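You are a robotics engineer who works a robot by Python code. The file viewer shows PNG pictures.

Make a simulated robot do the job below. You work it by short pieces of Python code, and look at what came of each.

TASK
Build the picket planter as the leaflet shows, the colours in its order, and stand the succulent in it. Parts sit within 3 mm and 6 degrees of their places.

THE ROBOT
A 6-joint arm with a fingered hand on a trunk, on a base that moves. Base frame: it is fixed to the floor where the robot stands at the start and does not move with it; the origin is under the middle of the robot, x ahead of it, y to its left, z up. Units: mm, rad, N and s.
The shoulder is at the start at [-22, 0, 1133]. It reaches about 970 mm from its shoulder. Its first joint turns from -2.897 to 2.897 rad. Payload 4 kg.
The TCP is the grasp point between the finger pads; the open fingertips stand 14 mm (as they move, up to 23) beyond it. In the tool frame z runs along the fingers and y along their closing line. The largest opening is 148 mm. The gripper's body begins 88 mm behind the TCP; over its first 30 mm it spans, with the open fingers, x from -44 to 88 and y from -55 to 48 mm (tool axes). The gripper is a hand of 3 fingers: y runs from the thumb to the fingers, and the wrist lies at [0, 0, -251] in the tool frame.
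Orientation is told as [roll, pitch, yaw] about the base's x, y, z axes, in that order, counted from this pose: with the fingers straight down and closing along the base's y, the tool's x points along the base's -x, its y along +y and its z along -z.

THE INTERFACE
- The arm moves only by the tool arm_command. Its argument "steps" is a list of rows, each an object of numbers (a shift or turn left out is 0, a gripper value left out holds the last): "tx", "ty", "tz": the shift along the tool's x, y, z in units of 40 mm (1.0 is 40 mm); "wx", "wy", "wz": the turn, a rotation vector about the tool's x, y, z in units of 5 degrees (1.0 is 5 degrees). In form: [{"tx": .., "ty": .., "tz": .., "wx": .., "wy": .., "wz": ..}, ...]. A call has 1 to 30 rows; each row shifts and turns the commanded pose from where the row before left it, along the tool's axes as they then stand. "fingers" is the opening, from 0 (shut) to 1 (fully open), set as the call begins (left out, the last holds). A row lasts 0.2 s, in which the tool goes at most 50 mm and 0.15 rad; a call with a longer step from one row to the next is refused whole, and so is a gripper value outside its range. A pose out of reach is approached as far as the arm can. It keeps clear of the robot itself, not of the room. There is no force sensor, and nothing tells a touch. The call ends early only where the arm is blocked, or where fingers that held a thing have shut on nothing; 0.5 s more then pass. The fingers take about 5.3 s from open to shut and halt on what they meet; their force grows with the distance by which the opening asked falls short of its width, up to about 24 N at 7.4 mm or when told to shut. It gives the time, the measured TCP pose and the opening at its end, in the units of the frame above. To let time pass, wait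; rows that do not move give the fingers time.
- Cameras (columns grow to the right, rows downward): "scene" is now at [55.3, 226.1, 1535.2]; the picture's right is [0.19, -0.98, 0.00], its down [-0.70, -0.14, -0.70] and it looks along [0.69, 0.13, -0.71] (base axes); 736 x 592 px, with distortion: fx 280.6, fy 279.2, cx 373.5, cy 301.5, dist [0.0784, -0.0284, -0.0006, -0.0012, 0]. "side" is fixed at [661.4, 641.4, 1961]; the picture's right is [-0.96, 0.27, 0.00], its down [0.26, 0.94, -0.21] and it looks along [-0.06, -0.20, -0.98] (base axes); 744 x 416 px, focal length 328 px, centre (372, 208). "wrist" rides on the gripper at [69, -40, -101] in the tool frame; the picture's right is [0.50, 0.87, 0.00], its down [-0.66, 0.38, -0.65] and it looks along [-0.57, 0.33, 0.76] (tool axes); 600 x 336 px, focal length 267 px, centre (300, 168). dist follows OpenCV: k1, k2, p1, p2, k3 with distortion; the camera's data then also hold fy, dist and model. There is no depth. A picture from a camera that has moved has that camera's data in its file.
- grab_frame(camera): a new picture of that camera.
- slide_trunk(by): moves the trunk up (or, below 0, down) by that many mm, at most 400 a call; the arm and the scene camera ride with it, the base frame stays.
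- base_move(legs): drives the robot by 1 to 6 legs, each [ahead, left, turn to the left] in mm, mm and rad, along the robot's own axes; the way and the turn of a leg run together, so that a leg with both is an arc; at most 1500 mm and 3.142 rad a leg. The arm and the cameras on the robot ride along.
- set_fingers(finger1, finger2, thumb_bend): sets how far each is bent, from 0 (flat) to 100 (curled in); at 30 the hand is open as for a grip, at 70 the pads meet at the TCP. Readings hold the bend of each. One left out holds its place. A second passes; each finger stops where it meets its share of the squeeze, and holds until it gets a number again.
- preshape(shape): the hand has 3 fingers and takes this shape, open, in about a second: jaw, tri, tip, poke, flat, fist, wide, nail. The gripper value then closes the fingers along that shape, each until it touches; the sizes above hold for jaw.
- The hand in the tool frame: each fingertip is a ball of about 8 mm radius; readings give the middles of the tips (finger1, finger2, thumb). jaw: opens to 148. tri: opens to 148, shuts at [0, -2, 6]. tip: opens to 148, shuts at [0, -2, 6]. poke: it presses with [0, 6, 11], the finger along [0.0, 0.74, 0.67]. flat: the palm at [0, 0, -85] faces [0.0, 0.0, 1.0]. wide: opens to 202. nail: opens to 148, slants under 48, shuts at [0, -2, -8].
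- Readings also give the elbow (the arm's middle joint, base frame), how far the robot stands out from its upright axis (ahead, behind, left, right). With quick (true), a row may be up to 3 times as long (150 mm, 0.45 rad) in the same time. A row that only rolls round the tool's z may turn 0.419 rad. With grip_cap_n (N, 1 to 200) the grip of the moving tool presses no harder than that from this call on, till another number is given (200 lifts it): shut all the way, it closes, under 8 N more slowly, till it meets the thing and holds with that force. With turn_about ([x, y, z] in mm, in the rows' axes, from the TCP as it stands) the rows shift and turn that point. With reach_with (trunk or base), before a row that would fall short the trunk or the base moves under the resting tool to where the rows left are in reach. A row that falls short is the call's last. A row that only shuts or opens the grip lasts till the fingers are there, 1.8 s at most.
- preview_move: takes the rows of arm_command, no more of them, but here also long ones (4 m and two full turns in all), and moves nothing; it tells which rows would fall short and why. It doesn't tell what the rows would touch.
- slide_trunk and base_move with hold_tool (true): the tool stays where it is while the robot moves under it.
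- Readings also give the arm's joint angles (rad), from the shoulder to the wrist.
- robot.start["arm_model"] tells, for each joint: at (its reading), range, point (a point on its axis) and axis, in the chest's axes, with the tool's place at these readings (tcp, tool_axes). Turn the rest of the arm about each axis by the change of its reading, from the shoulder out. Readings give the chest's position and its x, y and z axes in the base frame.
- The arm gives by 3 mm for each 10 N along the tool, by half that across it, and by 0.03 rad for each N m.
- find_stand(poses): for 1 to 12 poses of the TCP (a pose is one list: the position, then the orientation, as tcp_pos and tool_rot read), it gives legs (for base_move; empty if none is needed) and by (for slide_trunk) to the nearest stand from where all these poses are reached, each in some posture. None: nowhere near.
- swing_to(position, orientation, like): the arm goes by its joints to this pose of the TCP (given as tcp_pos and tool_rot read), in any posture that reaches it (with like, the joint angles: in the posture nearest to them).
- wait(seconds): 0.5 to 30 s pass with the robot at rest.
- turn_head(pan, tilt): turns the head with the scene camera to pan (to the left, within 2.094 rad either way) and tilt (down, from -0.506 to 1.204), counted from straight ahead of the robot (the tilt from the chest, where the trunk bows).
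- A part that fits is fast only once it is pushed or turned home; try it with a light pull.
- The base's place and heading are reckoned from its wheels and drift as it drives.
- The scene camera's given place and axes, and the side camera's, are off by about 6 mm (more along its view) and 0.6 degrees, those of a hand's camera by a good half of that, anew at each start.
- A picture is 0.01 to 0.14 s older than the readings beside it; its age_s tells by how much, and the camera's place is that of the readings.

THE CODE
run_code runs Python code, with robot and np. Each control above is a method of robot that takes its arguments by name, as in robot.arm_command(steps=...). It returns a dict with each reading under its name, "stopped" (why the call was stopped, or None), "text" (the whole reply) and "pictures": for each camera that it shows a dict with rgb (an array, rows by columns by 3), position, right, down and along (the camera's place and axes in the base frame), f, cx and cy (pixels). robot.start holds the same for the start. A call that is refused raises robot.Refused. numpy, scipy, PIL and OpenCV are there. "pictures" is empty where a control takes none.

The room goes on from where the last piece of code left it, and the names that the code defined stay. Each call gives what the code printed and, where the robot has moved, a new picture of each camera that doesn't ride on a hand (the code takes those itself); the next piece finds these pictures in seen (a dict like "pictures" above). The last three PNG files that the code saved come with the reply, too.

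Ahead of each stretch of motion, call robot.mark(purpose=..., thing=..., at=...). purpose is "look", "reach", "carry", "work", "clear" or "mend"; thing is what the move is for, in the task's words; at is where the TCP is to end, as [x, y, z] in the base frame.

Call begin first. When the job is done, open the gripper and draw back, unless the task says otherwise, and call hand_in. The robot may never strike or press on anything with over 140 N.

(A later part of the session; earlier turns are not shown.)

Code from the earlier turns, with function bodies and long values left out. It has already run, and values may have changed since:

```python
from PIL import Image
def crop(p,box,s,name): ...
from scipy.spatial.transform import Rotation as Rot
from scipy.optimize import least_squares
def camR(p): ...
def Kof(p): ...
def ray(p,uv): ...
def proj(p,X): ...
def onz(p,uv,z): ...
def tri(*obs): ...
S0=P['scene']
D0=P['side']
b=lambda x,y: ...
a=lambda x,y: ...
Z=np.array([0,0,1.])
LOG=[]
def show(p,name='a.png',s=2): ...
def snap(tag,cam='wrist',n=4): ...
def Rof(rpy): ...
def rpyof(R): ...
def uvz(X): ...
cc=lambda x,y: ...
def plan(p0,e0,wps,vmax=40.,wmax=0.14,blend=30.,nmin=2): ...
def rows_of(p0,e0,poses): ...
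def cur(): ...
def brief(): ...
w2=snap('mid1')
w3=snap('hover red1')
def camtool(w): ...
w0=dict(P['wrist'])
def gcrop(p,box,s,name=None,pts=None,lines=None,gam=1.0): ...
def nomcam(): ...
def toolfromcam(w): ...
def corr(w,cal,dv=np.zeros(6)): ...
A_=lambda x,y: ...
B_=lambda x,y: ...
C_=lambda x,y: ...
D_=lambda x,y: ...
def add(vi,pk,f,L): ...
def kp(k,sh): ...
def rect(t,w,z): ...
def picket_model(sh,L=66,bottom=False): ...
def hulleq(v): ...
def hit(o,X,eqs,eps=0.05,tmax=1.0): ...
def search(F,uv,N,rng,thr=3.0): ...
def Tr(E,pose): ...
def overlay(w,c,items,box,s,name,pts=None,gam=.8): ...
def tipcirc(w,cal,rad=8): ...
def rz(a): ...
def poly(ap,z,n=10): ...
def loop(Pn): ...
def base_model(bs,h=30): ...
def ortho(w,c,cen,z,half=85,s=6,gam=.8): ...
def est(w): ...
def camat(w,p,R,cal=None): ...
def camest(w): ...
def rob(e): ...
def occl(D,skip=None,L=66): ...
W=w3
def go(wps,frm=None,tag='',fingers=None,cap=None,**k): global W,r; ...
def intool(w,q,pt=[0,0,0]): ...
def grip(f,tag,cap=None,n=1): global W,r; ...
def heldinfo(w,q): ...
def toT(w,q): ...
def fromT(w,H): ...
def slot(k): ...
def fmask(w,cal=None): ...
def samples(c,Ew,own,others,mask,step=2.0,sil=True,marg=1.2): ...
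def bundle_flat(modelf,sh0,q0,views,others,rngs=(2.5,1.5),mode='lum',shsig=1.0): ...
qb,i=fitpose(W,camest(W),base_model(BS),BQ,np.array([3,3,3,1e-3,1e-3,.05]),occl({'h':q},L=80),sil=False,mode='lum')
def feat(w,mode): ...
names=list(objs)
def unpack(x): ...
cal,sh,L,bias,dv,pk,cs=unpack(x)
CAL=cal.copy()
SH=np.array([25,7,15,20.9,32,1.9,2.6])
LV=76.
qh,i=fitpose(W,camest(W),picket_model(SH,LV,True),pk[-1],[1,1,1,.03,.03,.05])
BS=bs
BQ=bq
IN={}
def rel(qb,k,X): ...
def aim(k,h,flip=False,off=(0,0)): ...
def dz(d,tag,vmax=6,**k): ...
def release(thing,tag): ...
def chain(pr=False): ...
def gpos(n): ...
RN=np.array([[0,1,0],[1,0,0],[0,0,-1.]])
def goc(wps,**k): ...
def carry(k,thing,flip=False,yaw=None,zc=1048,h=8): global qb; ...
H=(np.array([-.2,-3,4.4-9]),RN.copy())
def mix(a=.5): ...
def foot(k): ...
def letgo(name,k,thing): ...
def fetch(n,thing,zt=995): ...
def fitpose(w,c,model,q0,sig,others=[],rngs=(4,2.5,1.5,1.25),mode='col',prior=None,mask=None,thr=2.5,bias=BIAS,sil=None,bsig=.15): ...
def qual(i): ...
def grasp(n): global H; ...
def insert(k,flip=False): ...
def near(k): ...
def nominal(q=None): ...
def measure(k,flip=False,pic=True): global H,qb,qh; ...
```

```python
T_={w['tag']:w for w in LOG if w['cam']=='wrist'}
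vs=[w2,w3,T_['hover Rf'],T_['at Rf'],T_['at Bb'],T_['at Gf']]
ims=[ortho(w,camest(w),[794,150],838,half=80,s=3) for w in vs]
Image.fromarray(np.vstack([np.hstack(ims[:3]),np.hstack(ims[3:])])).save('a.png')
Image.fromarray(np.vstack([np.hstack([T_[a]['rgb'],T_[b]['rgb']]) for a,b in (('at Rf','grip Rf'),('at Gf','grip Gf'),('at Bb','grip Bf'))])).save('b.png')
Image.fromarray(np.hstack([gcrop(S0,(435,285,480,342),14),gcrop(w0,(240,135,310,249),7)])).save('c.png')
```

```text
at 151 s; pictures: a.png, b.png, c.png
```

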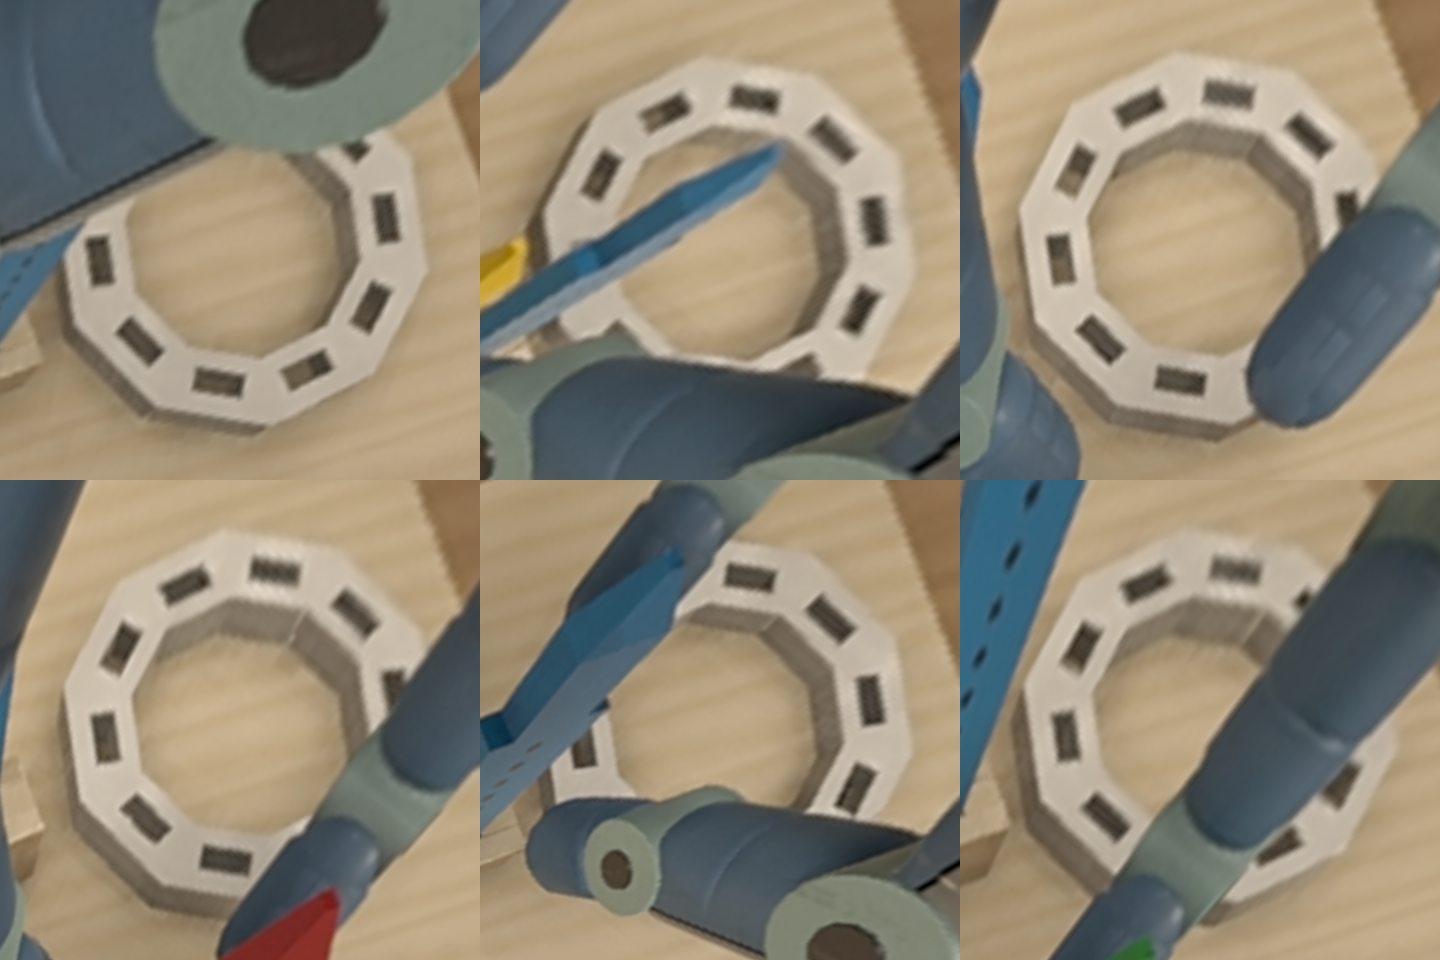

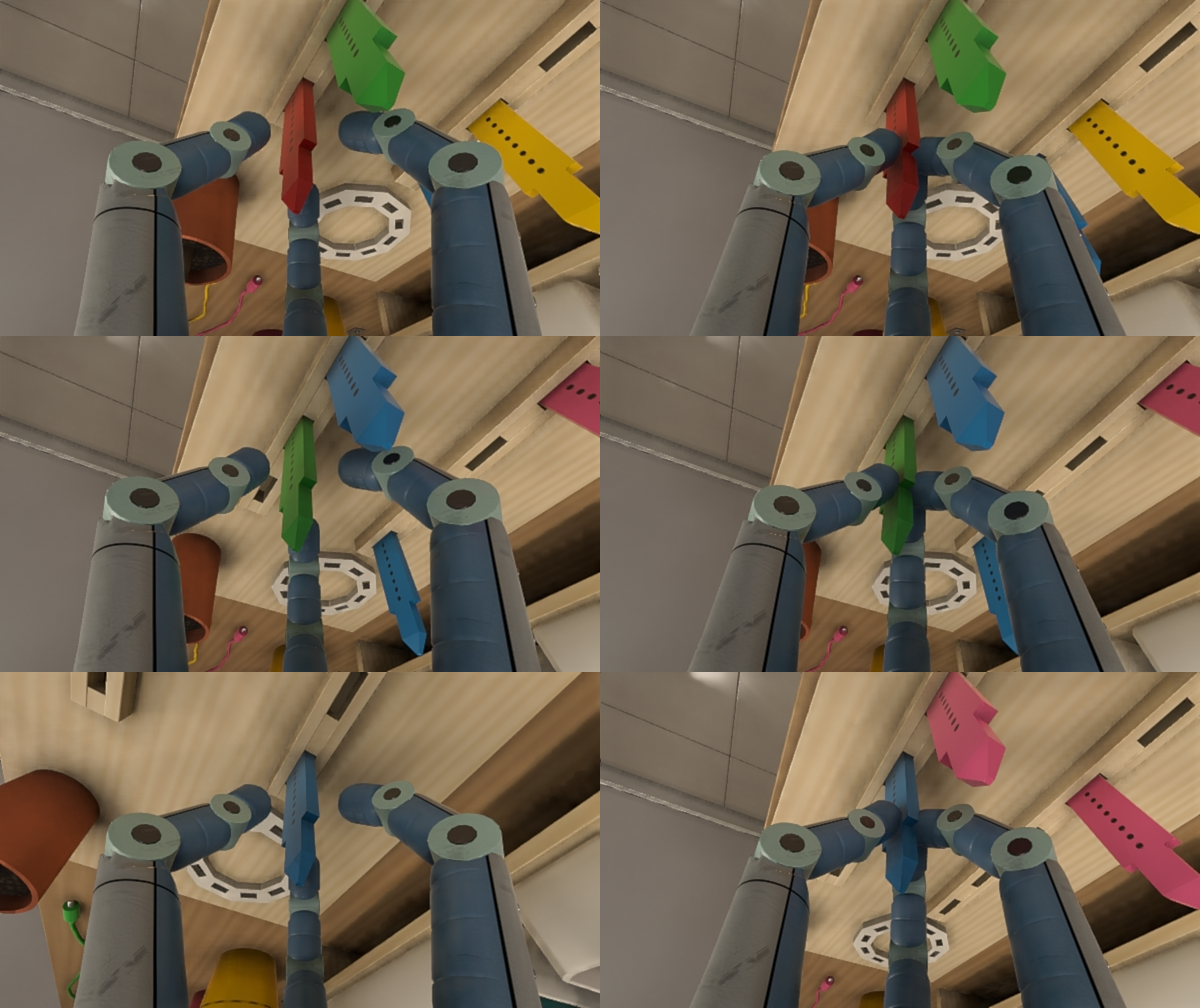

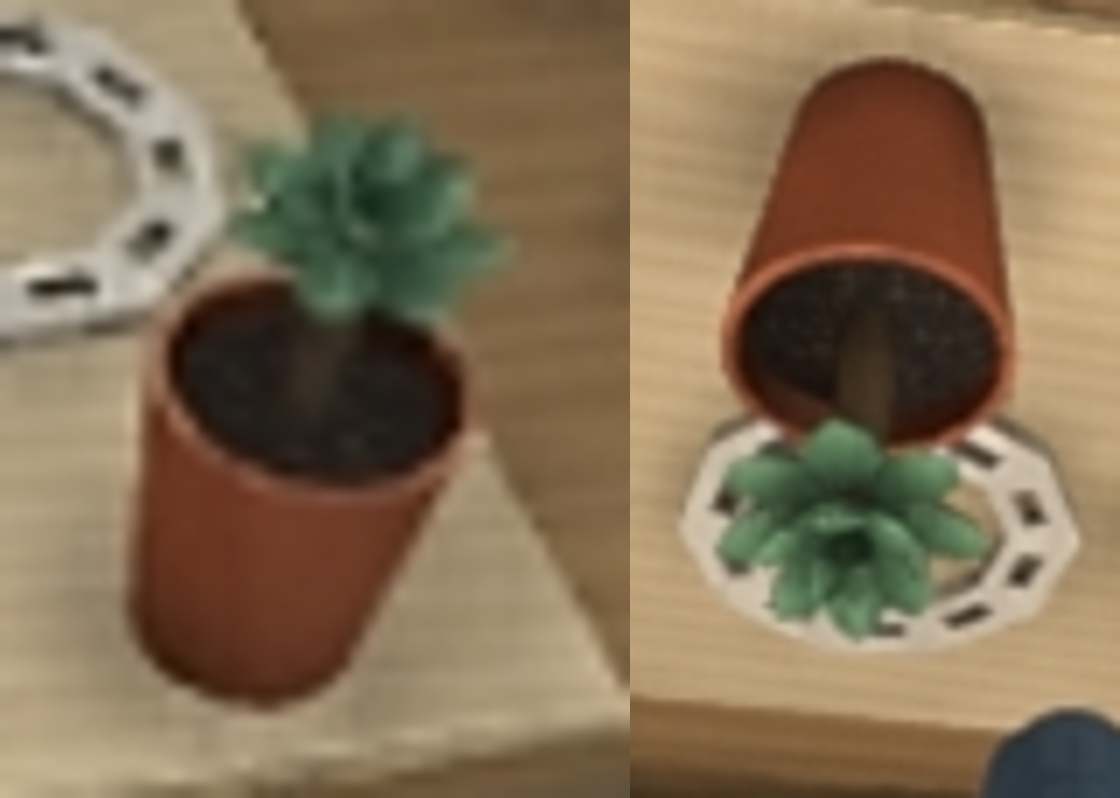

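```python
def ring_model(rs,h=8,full=False):
    ao,ai,rr,sw,st=rs
    E=loop(poly(ao,0))+loop(poly(ai,0));parts=[]
    po,pi_,pob,pib=poly(ao,0),poly(ai,0),poly(ao,-h),poly(ai,-h)
    for k in range(10):
        E+=loop((rect(st,sw,0)+[rr,0,0])@rz(k*np.pi/5).T);j=(k+1)%10
        parts.append(np.array([po[k],po[j],pi_[k],pi_[j],pob[k],pob[j],pib[k],pib[j]]))
    if full:E+=loop(pob)+loop(pib)
    return np.array(E),parts
allpk={n:q for n,q in zip(names,pk) if n not in('Rg','Rh')}
sub=lambda *k:occl({n:allpk[n] for n in k})
vs=[w2,w3,T_['hover Rf'],T_['at Rf'],T_['at Bb'],T_['at Gf']]
ot=[sub('Bb'),sub('Bb','Yb'),sub('Bb'),sub('Bb','Rf'),sub('Bb'),sub('Bb','Gf')]
RS,RQ,cs=bundle_flat(ring_model,np.array([59.5,37,48,16.5,8.]),np.array([794.2,148.5,837,0,0,np.radians(-9.5)]),vs,ot,mode='col');print(RS,RQ)
for h in (5,6,7,8,9,10):
    o=[]
    for w,c,t in zip(vs[2:5],cs[2:5],ot[2:5]):
        E,parts=ring_model(RS,h,True);E=E[-20:]
        I,T,uv,N=samples(c,Tr(E,RQ),[hulleq(Tr(p,RQ)) for p in parts],t,fmask(w),sil=True)
        tt,ok=search(feat(w,'col'),uv,N,1.5,2);o+=list(((tt-uv)*N).sum(1)[ok])
    print(h,len(o),np.median(o))
# calibration from base fits at many yaws
rows=[]
for w in LOG:
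    if w['cam']=='wrist' and (w['tag'].startswith(('near','above','rel'))) and w['tag'][-1] in '162738':
        c=camest(w);k=int(w['tag'][-1]);order='0516273849';have={n:q for n,q in IN.items() if order.index(n[1])<order.index(str(k))}
        have['h']=fromT(w,(np.array([0,-3.5,-4.5]),RN))
        q,j=fitpose(w,c,base_model(BS),BQ,[3,3,3,1e-4,1e-4,.02],occl(have,L=78),sil=False,mode='lum',bias=0,rngs=(3,2,1.25))
        rows.append((c['tR'],c['position'],q[:3]));print(w['tag'],q,qual(j))
def res(x): return np.r_[np.ravel([(X+R@x[:3]+np.cross(R@x[3:6]*1e-3,X-p)-x[6:9])/.5 for R,p,X in rows]),x[:3]/[.4,.4,.01],x[3:6]/1.5]
so=least_squares(res,np.r_[np.zeros(6),BQ[:3]]);print(so.x,np.std(so.fun)*.5)
```

```text
n [209, 202, 280, 290, 194, 197] med 0.09350167171073415 [[-0.249 -0.532  0.257 -1.358  0.337 -1.515]
 [ 0.298  0.062 -0.044  0.624 -0.469  0.499]
 [-0.215 -0.198  0.038  0.198 -0.079 -0.277]
 [ 0.3    0.769 -0.267  1.389  0.387  1.257]
 [-0.104 -0.463  0.19  -0.141 -0.301 -0.199]
 [-0.03   0.363 -0.173  0.795  0.078  0.804]]
[59.157 37.804 47.981 16.456  7.807] [792.091 149.291 840.243   0.      0.     -0.167]
5 67 0.5039952035343166
6 67 1.237444224284997
7 190 1.08814221784282
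8 207 0.48267082471397577
9 207 -0.15771280496989326
10 209 -0.7665192298806749
above slot1 [541.677 580.457 857.371  -0.      0.      1.025] n 706/711 med 0.15 inl 0.91 b -0.17
near slot1 [542.388 579.932 856.558  -0.      0.      1.025] n 692/698 med 0.14 inl 0.93 b -0.14
rel1 [542.302 581.026 856.666  -0.     -0.      1.025] n 666/676 med 0.15 inl 0.90 b -0.26
above slot6 [540.271 580.616 856.364   0.     -0.      1.025] n 488/491 med 0.13 inl 0.92 b -0.08
near slot6 [540.883 579.941 856.55    0.     -0.      1.024] n 645/665 med 0.15 inl 0.89 b -0.15
rel6 [541.568 579.735 856.543   0.     -0.      1.024] n 565/619 med 0.19 inl 0.80 b -0.15
above slot2 [543.275 579.561 856.422  -0.      0.      1.024] n 476/482 med 0.10 inl 0.94 b -0.05
near slot2 [542.19  580.069 856.327  -0.      0.      1.024] n 691/693 med 0.15 inl 0.89 b -0.19
rel2 [542.459 580.543 856.396  -0.     -0.      1.024] n 623/638 med 0.17 inl 0.87 b -0.25
above slot7 [540.709 578.86  856.241   0.     -0.      1.024] n 405/412 med 0.13 inl 0.93 b -0.06
near slot7 [541.648 579.5   856.864   0.      0.      1.026] n 605/633 med 0.12 inl 0.88 b -0.13
rel7 [541.665 578.974 856.21    0.      0.      1.026] n 538/580 med 0.16 inl 0.86 b -0.20
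above slot3 [541.875 580.763 855.942  -0.     -0.      1.025] n 350/358 med 0.10 inl 0.98 b -0.07
near slot3 [541.29  580.444 856.799  -0.      0.      1.025] n 479/511 med 0.14 inl 0.93 b -0.16
rel3 [542.071 580.72  856.801  -0.     -0.      1.026] n 476/526 med 0.13 inl 0.88 b -0.18
above slot8 [542.169 579.067 855.446   0.      0.      1.026] n 356/362 med 0.13 inl 0.92 b -0.07
near slot8 [541.256 579.122 856.981   0.      0.      1.026] n 394/430 med 0.12 inl 0.91 b -0.15
rel8 [541.287 579.256 857.404   0.      0.      1.023] n 357/394 med 0.14 inl 0.92 b -0.17
[  0.353  -0.154   0.     -0.649   1.735   0.138 541.73  579.917 856.42 ] 0.4343493984299083
at 151 s; pictures: none, as the robot has not moved
```

```python
CAL=CAL+so.x[:6];BQ[:3]=so.x[6:9];BQ[5]=1.0255
RS,RQ,cs=bundle_flat(ring_model,RS,RQ,vs,ot,mode='col');print(RS,RQ)
letgo('P9',9,'second pink picket');nominal()
YR=RQ[5]+np.pi/5-np.pi/2;p0,e0=chain()
robot.mark(purpose="reach",thing="ring of the planter",at=[float(RQ[0]),float(RQ[1]),845.])
go([(np.r_[p0[:2],995],e0),(np.r_[RQ[:2]+[-25,55],985],[0,0,YR]),(np.r_[RQ[:2],915],[0,0,YR]),(np.r_[RQ[:2],868],[0,0,YR])],frm=(p0,e0),tag='hover ring',blend=[22,40,20],fingers=0.93)
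q,i=fitpose(W,camest(W),ring_model(RS,9,True),RQ,[2,2,2,.002,.002,.02],sil=False,bias=0);print(q,qual(i),intool(W,q))
overlay(W,camest(W),[(*ring_model(RS,9,True),q)],(0,0,600,336),2.5,'a.png');
```

```text
n [211, 199, 280, 291, 193, 199] med 0.09049298566560082 [[-0.004 -0.393  0.36  -1.489 -0.375 -1.05 ]
 [ 0.248 -0.052  0.044  0.081 -0.43   0.392]
 [-0.257 -0.244 -0.037 -0.199  0.151 -0.296]
 [ 0.253  0.792 -0.348  0.785  0.563  1.245]
 [-0.215 -0.445  0.204 -0.551 -0.235 -0.272]
 [-0.026  0.342 -0.222  0.392  0.162  0.824]]
[59.09  37.764 47.925 16.429  7.802] [791.656 149.904 840.06    0.      0.     -0.168]
t 152.3 tcp [590.3, 601.0, 912.6] rot [0.003, -0.017, -1.145] gap 40.1 tips [[22.0, 13.9, 4.4], [-22.8, 12.7, 4.7], [-0.3, -26.6, 5.8]] q [-0.41, 0.698, 0.0, 1.473, -0.089, 0.862, 0.442] chest [153.8, 173.8, 1135.8] stopped None
standing P9 [587.004 597.839 919.296  -0.      0.002   0.391] n 153/197 med 0.13 inl 0.95 b -0.06 [ 0.039 -0.289 62.777] base [542.378 579.485 856.519  -0.     -0.      1.024]
hover ring 18 rows; err [ 0.32  1.54 -1.03] [-2.8  2.8  0.1]
t 156.5 tcp [792.0, 151.6, 866.9] rot [-0.003, 0.003, -1.11] gap 137.9 tips [[66.5, 37.9, 5.6], [-66.5, 38.6, 6.3], [0.4, -77.2, 5.8]] q [0.456, 0.841, 0.0, 1.34, 0.073, 0.852, -0.562] chest [154.0, 173.8, 1135.8] stopped None
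[793.023 150.77  842.128  -0.      0.     -0.154] n 69/1446 med 0.44 inl 0.54 b 0.03 [-1.139  0.705 24.837]
at 156 s; pictures: scene, side, a.png
```

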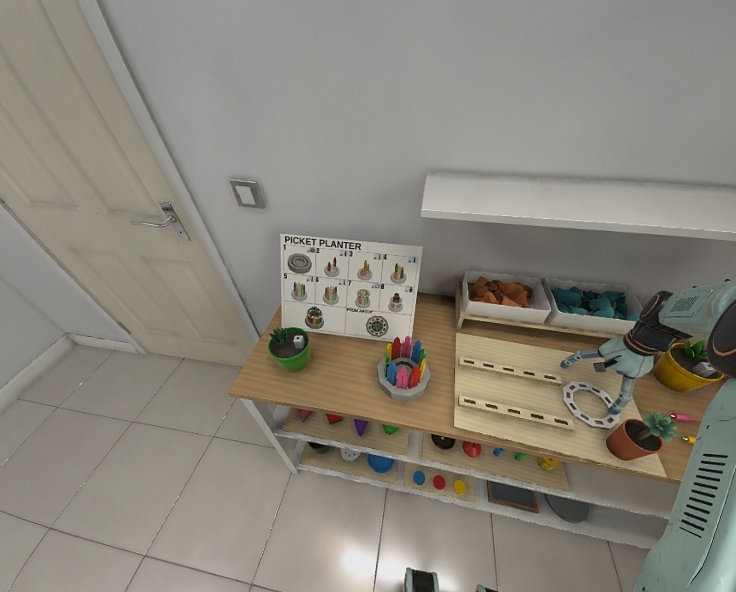

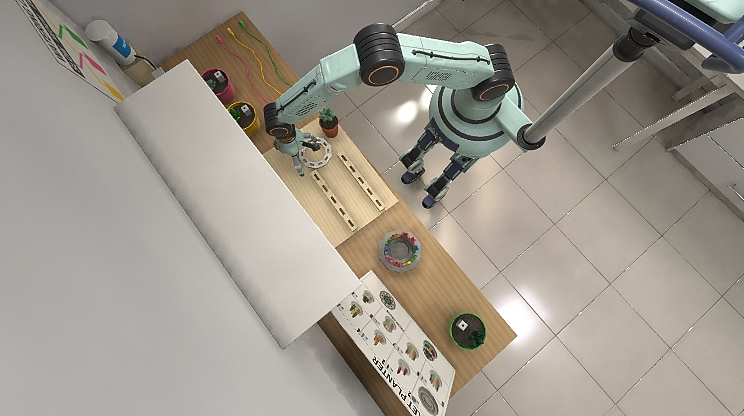

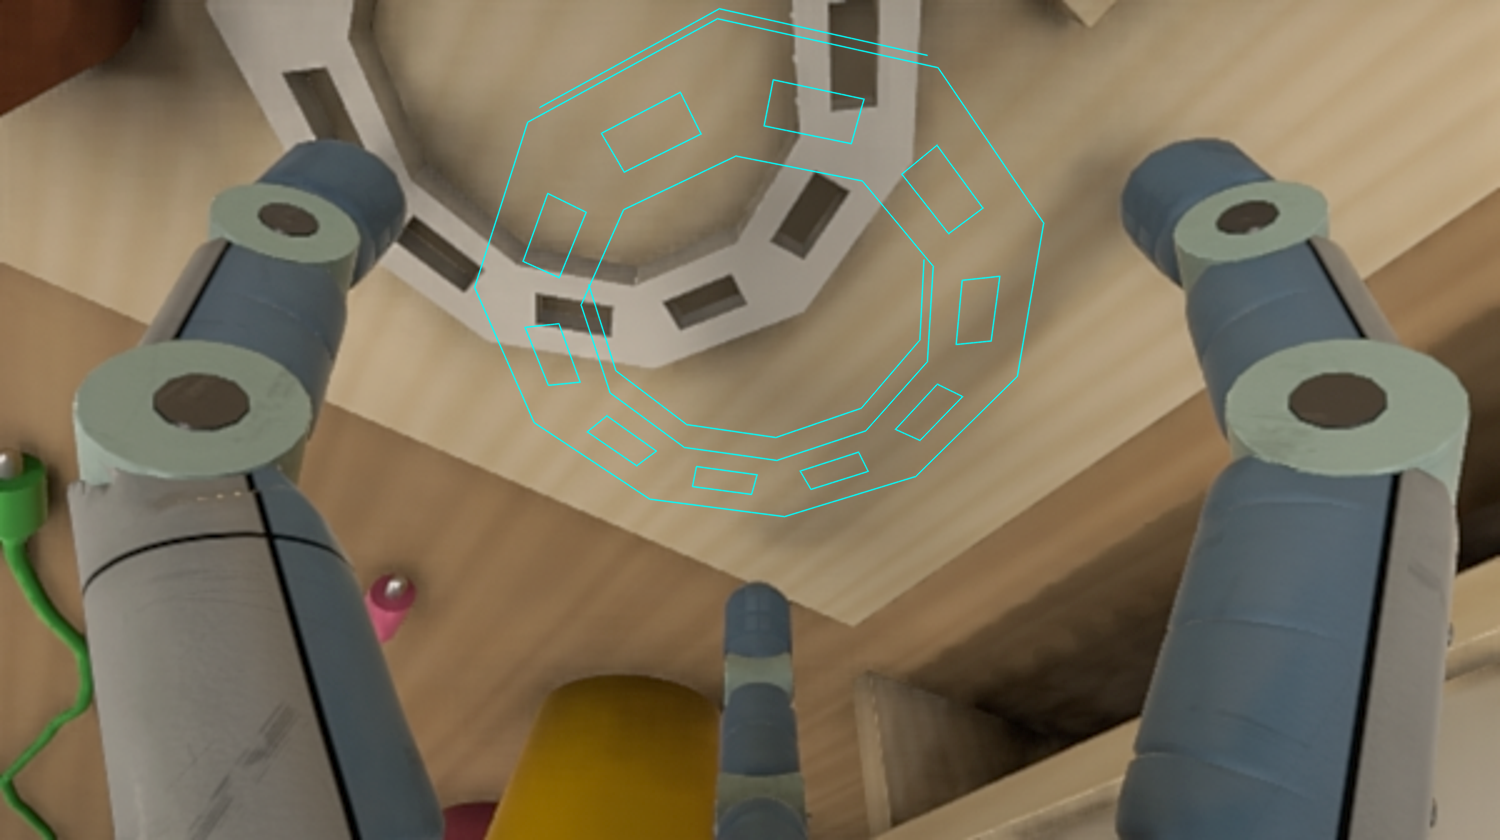

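```python
c=camest(W)
pa,pb=onz(c,(573/2.5,315/2.5),840),onz(c,(810/2.5,214/2.5),840);print(pa,pb,np.linalg.norm(pa-pb))
m=(pa+pb)/2;d=(pb-pa)/np.linalg.norm(pb-pa);n_=np.cross(Z,d);cen=m+n_*48*np.cos(np.pi/5);print(cen)
a0=np.arctan2(*(pb-cen)[1::-1])
W2=snap('hover ring again')
for w in (W,W2):
    q,i=fitpose(w,camest(w),ring_model(RS,9,True),np.r_[cen,0,0,a0],[3,3,2,.02,.02,.05],sil=False,bias=0);print(q,qual(i),intool(w,q))
s2=snap('ring moved','scene');d2=snap('ring moved','side')
Image.fromarray(np.hstack([gcrop(D0,(260,90,440,290),4),gcrop(d2,(260,90,440,290),4)])).save('b.png')
gcrop(s2,(360,310,700,480),4.5,'c.png')
overlay(W,camest(W),[(*ring_model(RS,9,True),q)],(0,0,600,336),2.5,'a.png');
```

```text
[766.649 118.079 840.   ] [775.866 174.087 840.   ] 56.76208820695615
[732.94  152.389 840.   ]
[733.481 152.408 840.051   0.001   0.002   0.458] n 892/997 med 0.20 inl 0.85 b -0.29 [ 26.804 -51.889  27.14 ]
[733.483 152.406 840.048   0.001   0.002   0.458] n 897/997 med 0.19 inl 0.85 b -0.28 [ 26.801 -51.888  27.143]
at 156 s; pictures: b.png, c.png, a.png
```

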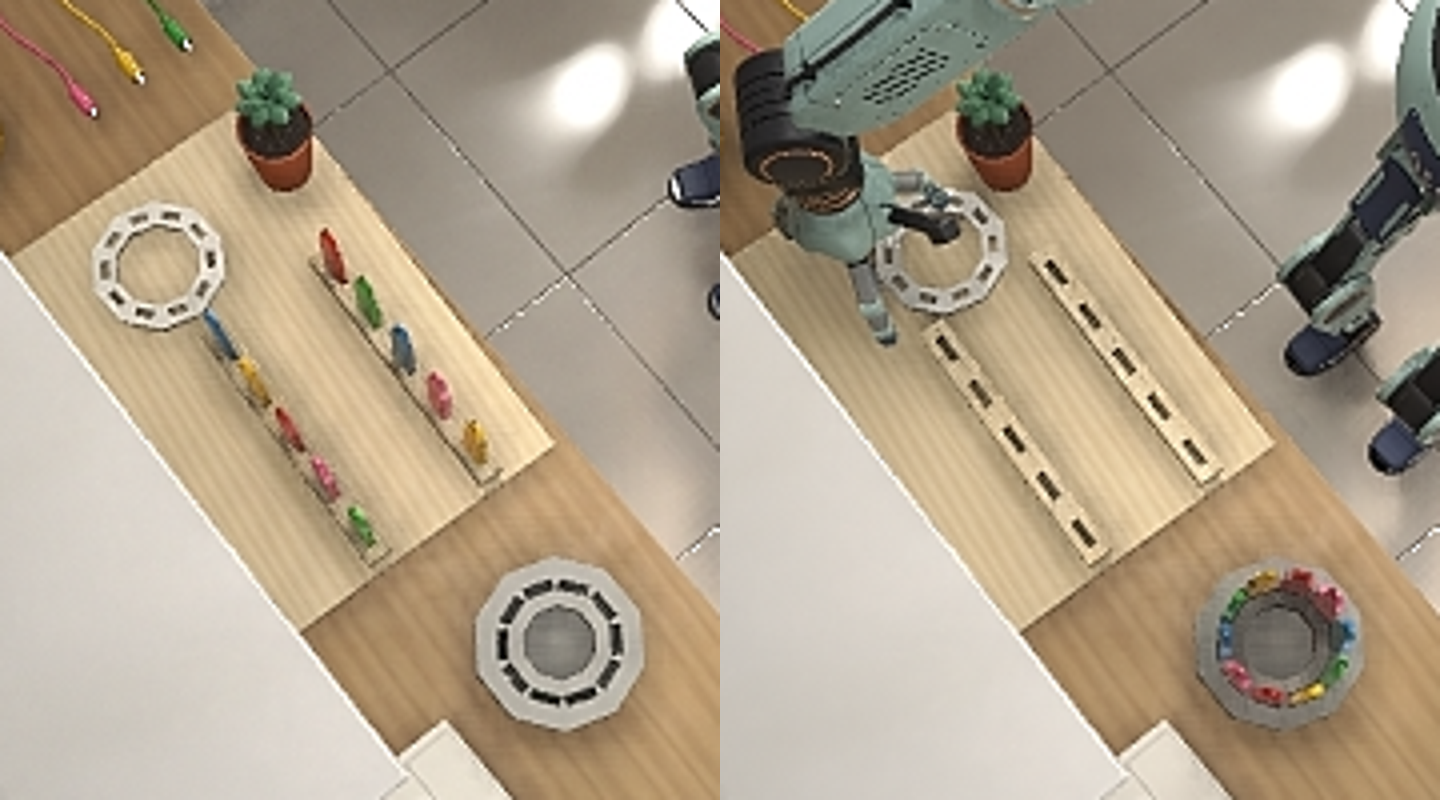

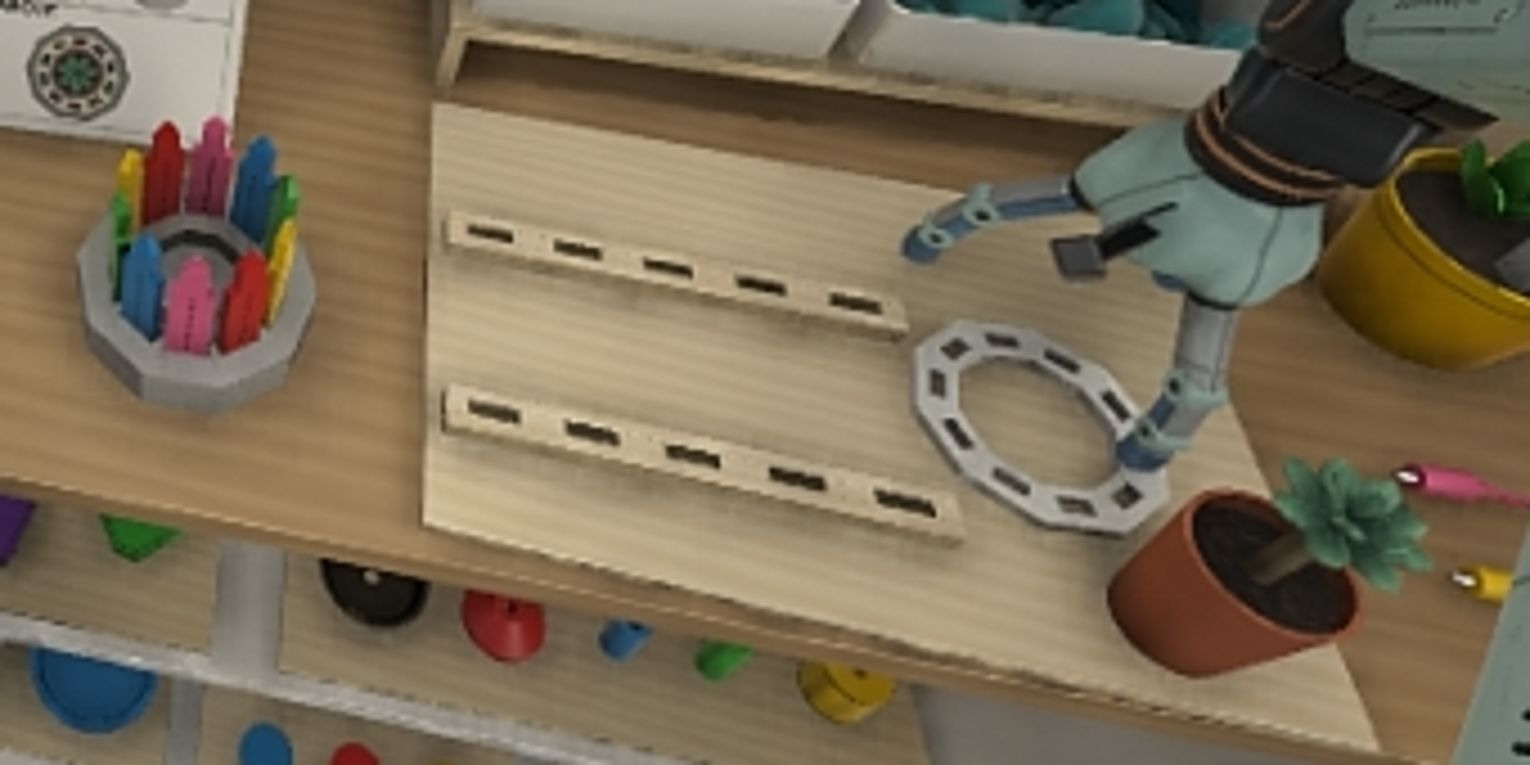

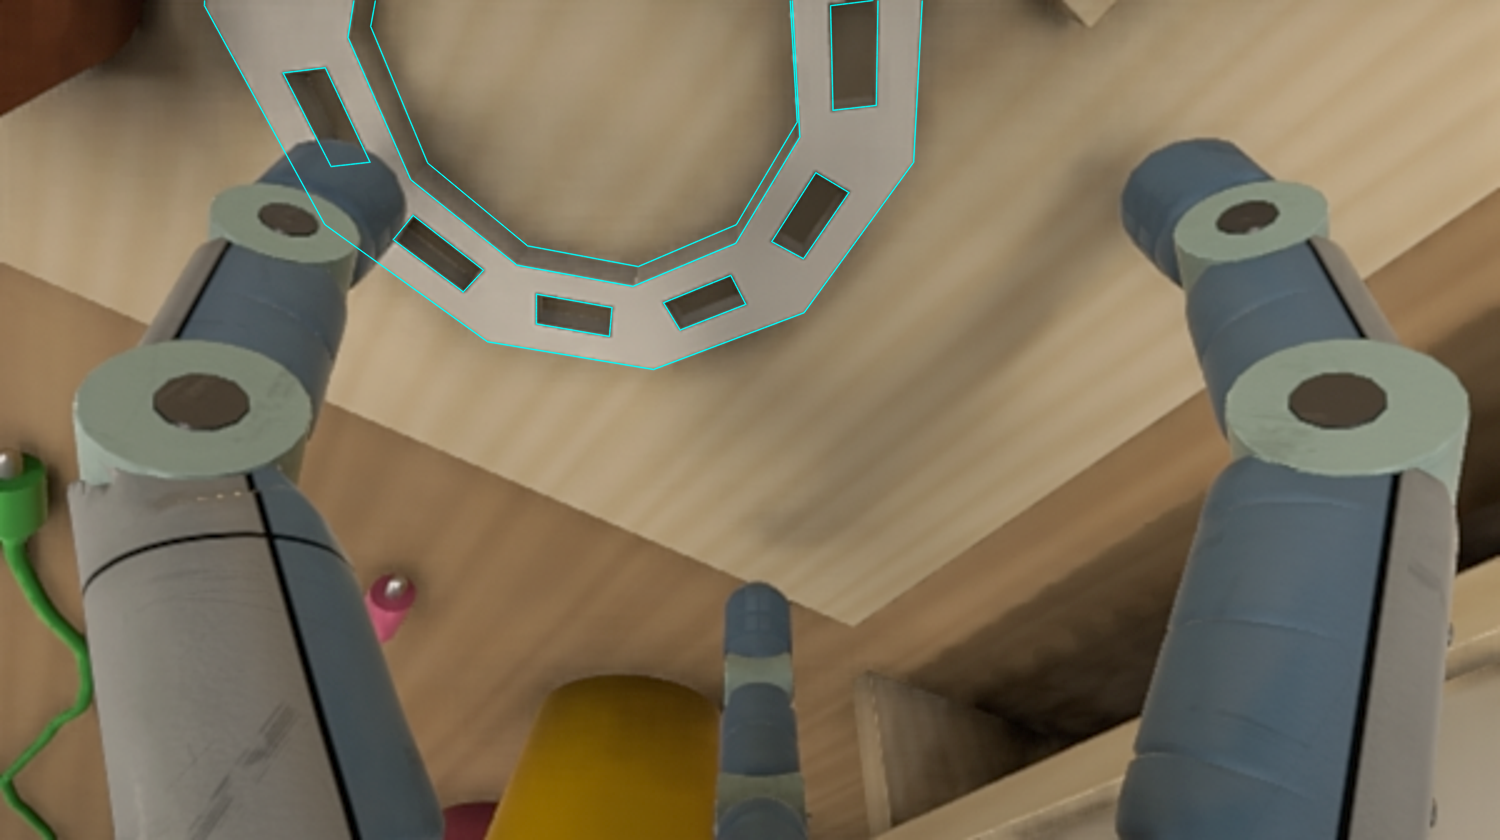

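```python
RQ=q.copy();RQ[3:5]=0
def circ(rad,z,n=48): a=np.arange(n)*2*np.pi/n;return np.c_[rad*np.cos(a),rad*np.sin(a),np.full(n,z)]
def pot_model(ps,n=48):
    r0,r1,h,rs=ps;a_,b_=circ(r0,0,n),circ(r1,h,n)
    return np.array(loop(a_)+loop(b_)+list(zip(a_,b_))),[np.r_[a_,b_]]
pv=[w3,T_['hover Rf'],T_['at Bb'],T_['at Gf'],T_['at Rf'],T_['at Yb']]
print(tri((camest(w3),np.array([113/2,402/2])),(camest(T_['hover Rf']),np.array([510/2.5,513/2.5]))))
PS=np.array([26,32,75,5.]);PQ=np.array([652,93,831.2,0,0,0])
def plantpic(cs,name='a.png'):
    ims=[]
    for w,c in zip(pv,cs):
        L=[]
        for rad,z in ((PS[0],0),(PS[1],PS[2]),(5,PS[2]),(5,100),(5,125),(30,135),(30,150)):
            uv=proj(c,circ(rad,z)+PQ[:3]);L+=loop(uv)
        ims.append(gcrop(w,(0,90,260,336),2,lines=L,gam=.8))
    Image.fromarray(np.vstack([np.hstack(ims[:3]),np.hstack(ims[3:])])).save(name)
plantpic([camest(w) for w in pv])
```

```text
(array([653.905,  88.556, 904.375]), [array([-0.1,  0.4]), array([ 0. , -0.4])])
at 156 s; pictures: a.png
```

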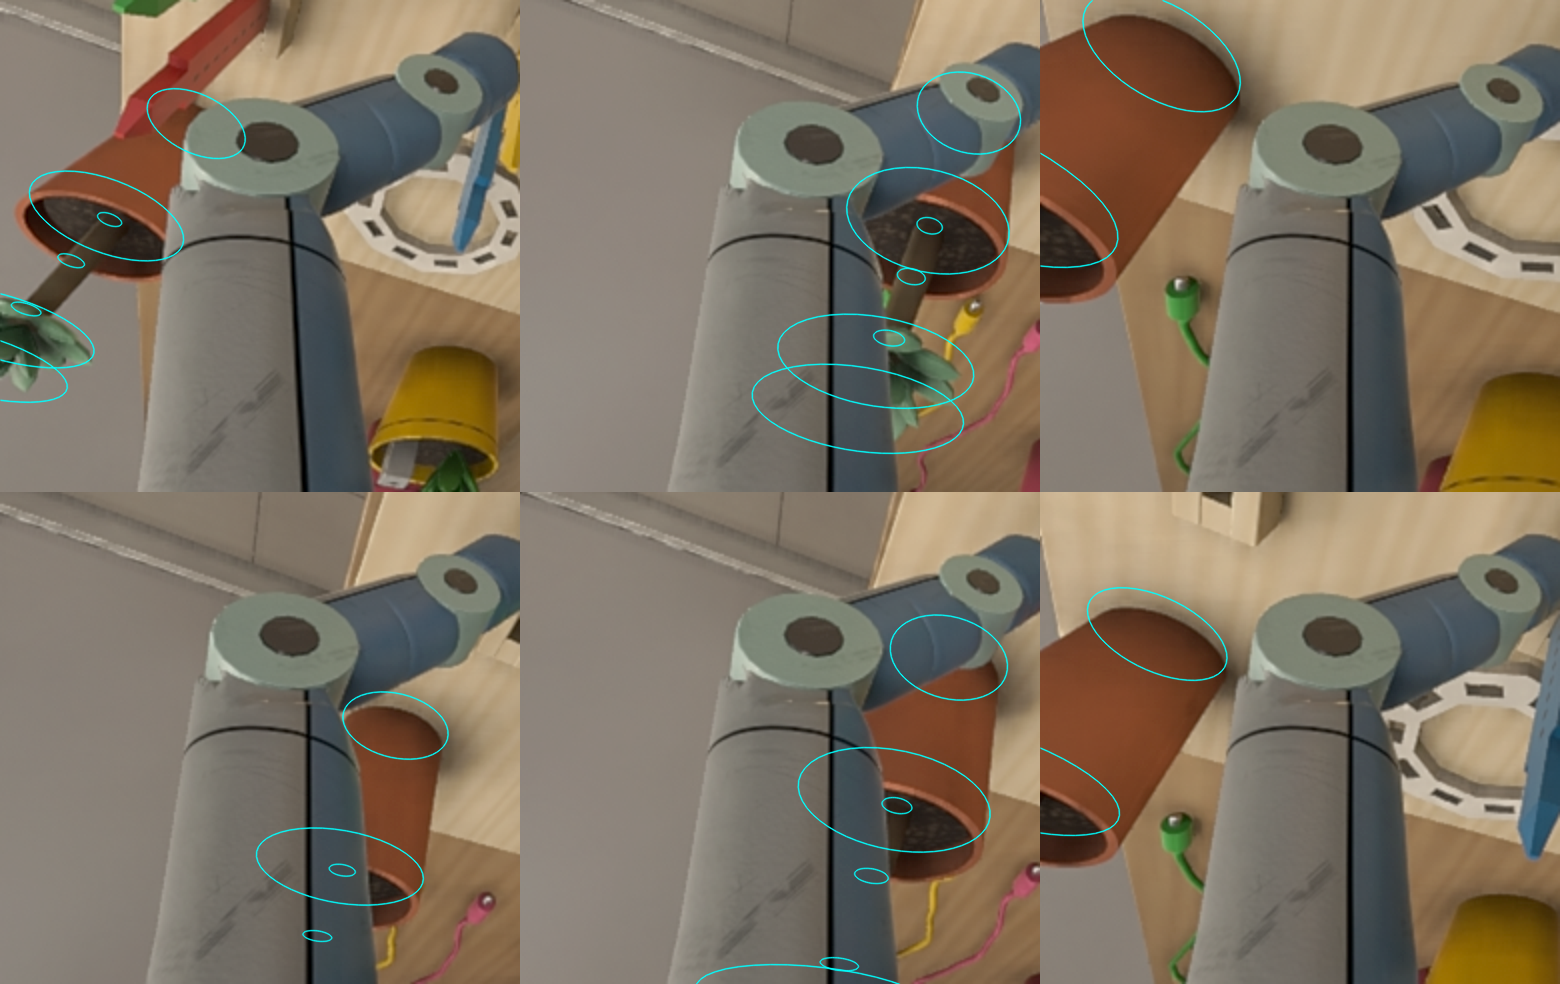

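```python
x=np.array([24,31,83,653,87.]);pcs=[camest(w) for w in pv];pm=[fmask(w) for w in pv]
for rng in (6,4,2.5,1.5):
    E,parts=pot_model(np.r_[x[:3],5],24);q=np.r_[x[3:],831.2,0,0,0];M=[]
    for w,c,m in zip(pv,pcs,pm):
        I,T,uv,N=samples(c,Tr(E,q),[hulleq(Tr(p,q)) for p in parts],sub('Rf') if w is w3 else [],m,marg=.5)
        t,ok=search(feat(w,'col'),uv,N,rng);M.append((I[ok],T[ok],t[ok],N[ok]))
    def res(x):
        E,_=pot_model(np.r_[x[:3],5],24);q=np.r_[x[3:],831.2,0,0,0]
        return np.concatenate([rob(((proj(c,Tr(E[I,0]+(E[I,1]-E[I,0])*T[:,None],q))-t)*N).sum(1)/max(.4,rng/3)) for c,(I,T,t,N) in zip(pcs,M)])
    so=least_squares(res,x);x=so.x;print(x,len(so.fun),np.median(np.abs(so.fun)))
PS[:3]=x[:3];PQ[:2]=x[3:];plantpic(pcs)
```

```text
[ 24.769  31.911  81.615 655.576  85.969] 483 0.43528954931220354
[ 25.769  33.555  79.652 655.991  84.2  ] 577 0.3402290851478425
[ 25.855  34.147  79.089 655.865  83.918] 577 0.43854868355552545
[ 25.845  34.267  79.095 655.813  84.01 ] 527 0.6601427892773396
at 156 s; pictures: a.png
```

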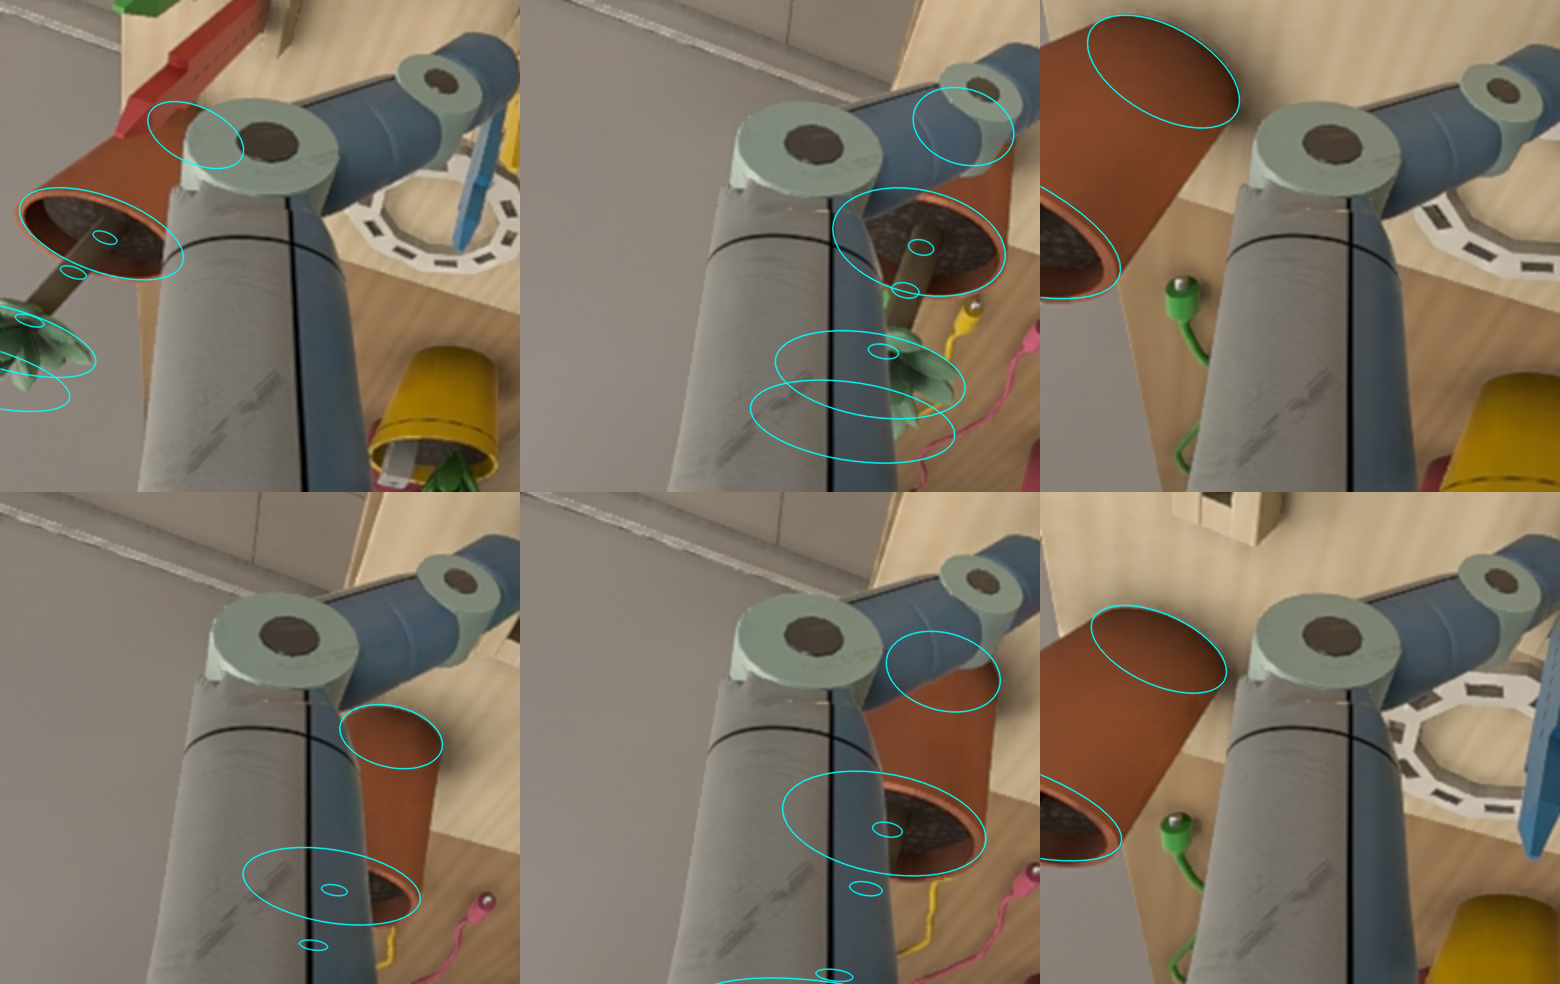

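```python
YR=RQ[5]-np.pi/5-np.pi/2;p0,e0=chain();print(YR)
robot.mark(purpose="reach",thing="ring of the planter",at=[float(RQ[0]),float(RQ[1]),845.])
go([(np.r_[(p0[:2]+RQ[:2])/2,866],[0,0,e0[2]*.2+YR*.8]),(np.r_[RQ[:2],861],[0,0,YR])],frm=(p0,e0),tag='hover ring2',blend=15,vmax=20)
RQ[5]-=np.pi/5
q,i=fitpose(W,camest(W),ring_model(RS,9,True),RQ,[2,2,2,.005,.005,.02],sil=False,bias=0);print(q,qual(i),intool(W,q))
overlay(W,camest(W),[(*ring_model(RS,9,True),q)],(0,0,600,336),2.5,'a.png');
```

```text
-1.7413129780808312
hover ring2 7 rows; err [-0.21  0.9  -0.69] [ 7.  -1.2  4.4]
t 158.2 tcp [733.5, 153.2, 860.5] rot [0.007, -0.002, -1.737] gap 137.9 tips [[66.5, 37.9, 5.6], [-66.5, 38.6, 6.3], [0.4, -77.2, 5.8]] q [0.456, 0.724, 0.0, 1.623, 0.087, 0.677, 0.045] chest [153.8, 173.8, 1135.8] stopped None
[733.742 152.712 839.449  -0.002  -0.007  -0.166] n 429/1480 med 0.19 inl 0.72 b -0.16 [-0.483  0.418 20.87 ]
at 158 s; pictures: scene, side, a.png
```

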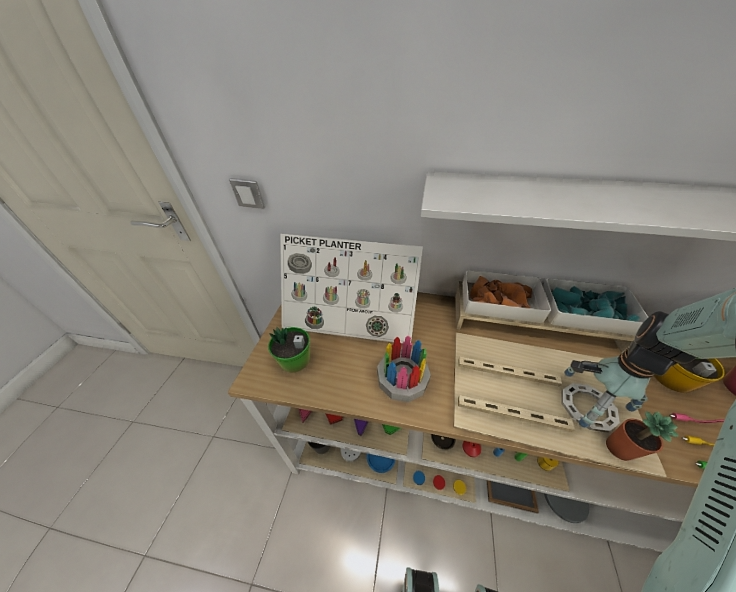

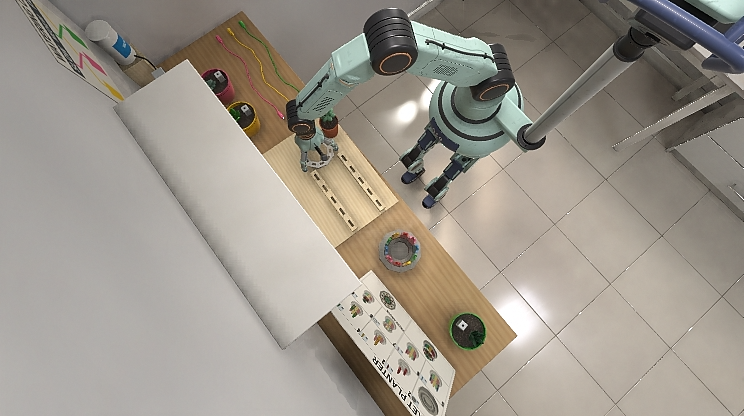

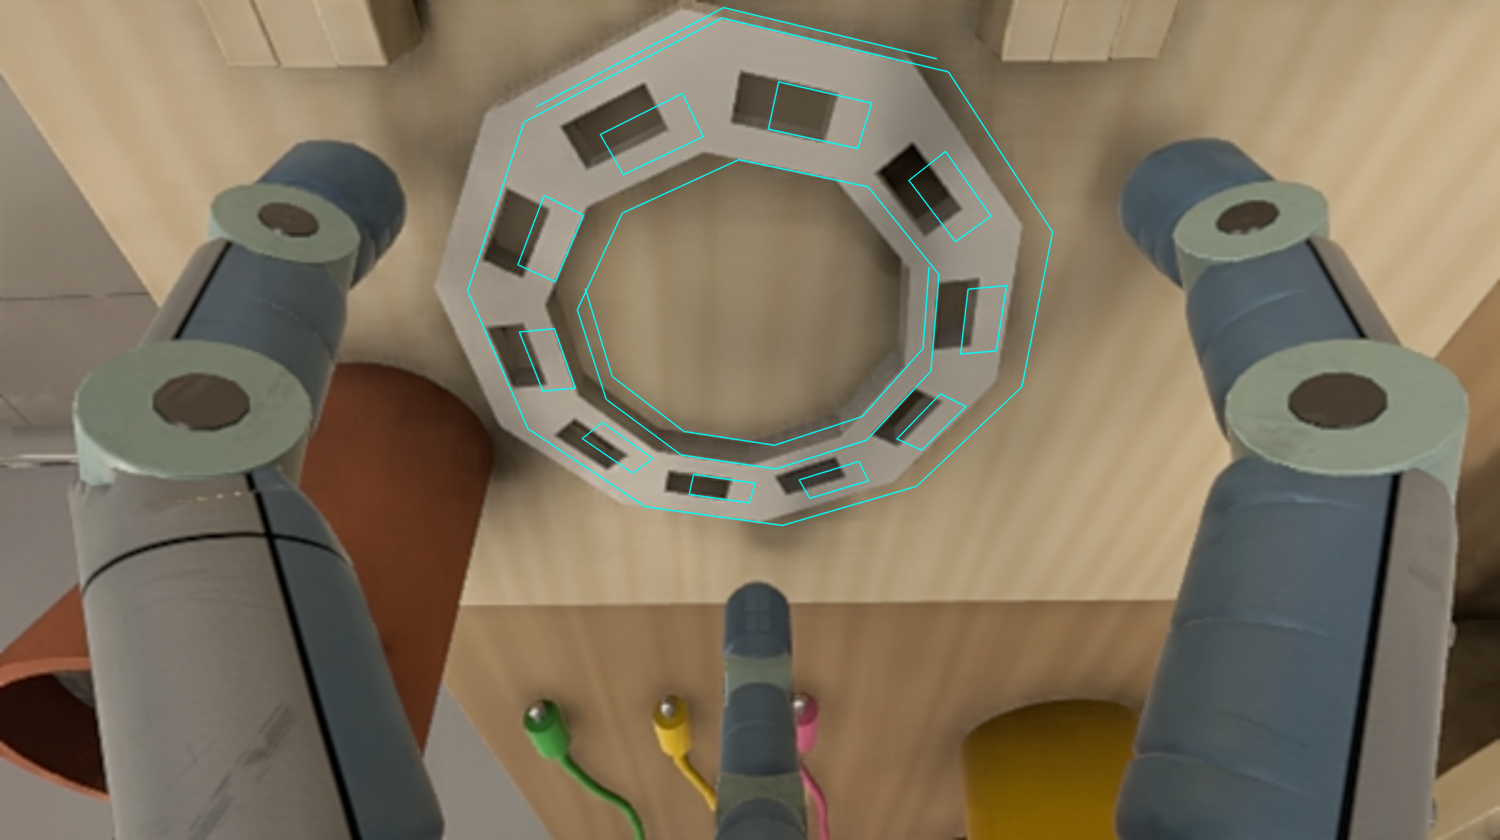

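```python
def fitring(w,q0,sig=[2,2,2,.005,.005,.02],others=[],rngs=(5,3,1.5,1.25)):
    q,i=fitpose(w,camest(w),ring_model(RS,9,False),q0,sig,others,sil=False,bias=0,rngs=rngs);print('ring',q,qual(i),'in tool',intool(w,q));return q
q=fitring(W,RQ+[-7,0.3,0,0,0,0])
q=fitring(snap('r'),q)
r=robot.wait(seconds=1.0);W=snap('ring wait');q=fitring(W,q)
overlay(W,camest(W),[(*ring_model(RS,9,True),q)],(0,0,600,336),2.5,'a.png');
```

```text
ring [727.354 151.927 839.882   0.      0.002  -0.167] n 1246/1247 med 0.17 inl 0.85 b -0.21 in tool [-2.315 -5.748 20.396]
ring [727.356 151.93  839.886   0.      0.002  -0.167] n 1247/1247 med 0.17 inl 0.85 b -0.21 in tool [-2.312 -5.747 20.392]
ring [727.408 151.966 839.848   0.001   0.002  -0.167] n 1247/1247 med 0.18 inl 0.85 b -0.21 in tool [-2.366 -5.906 20.517]
at 159 s; pictures: scene, side, a.png
```

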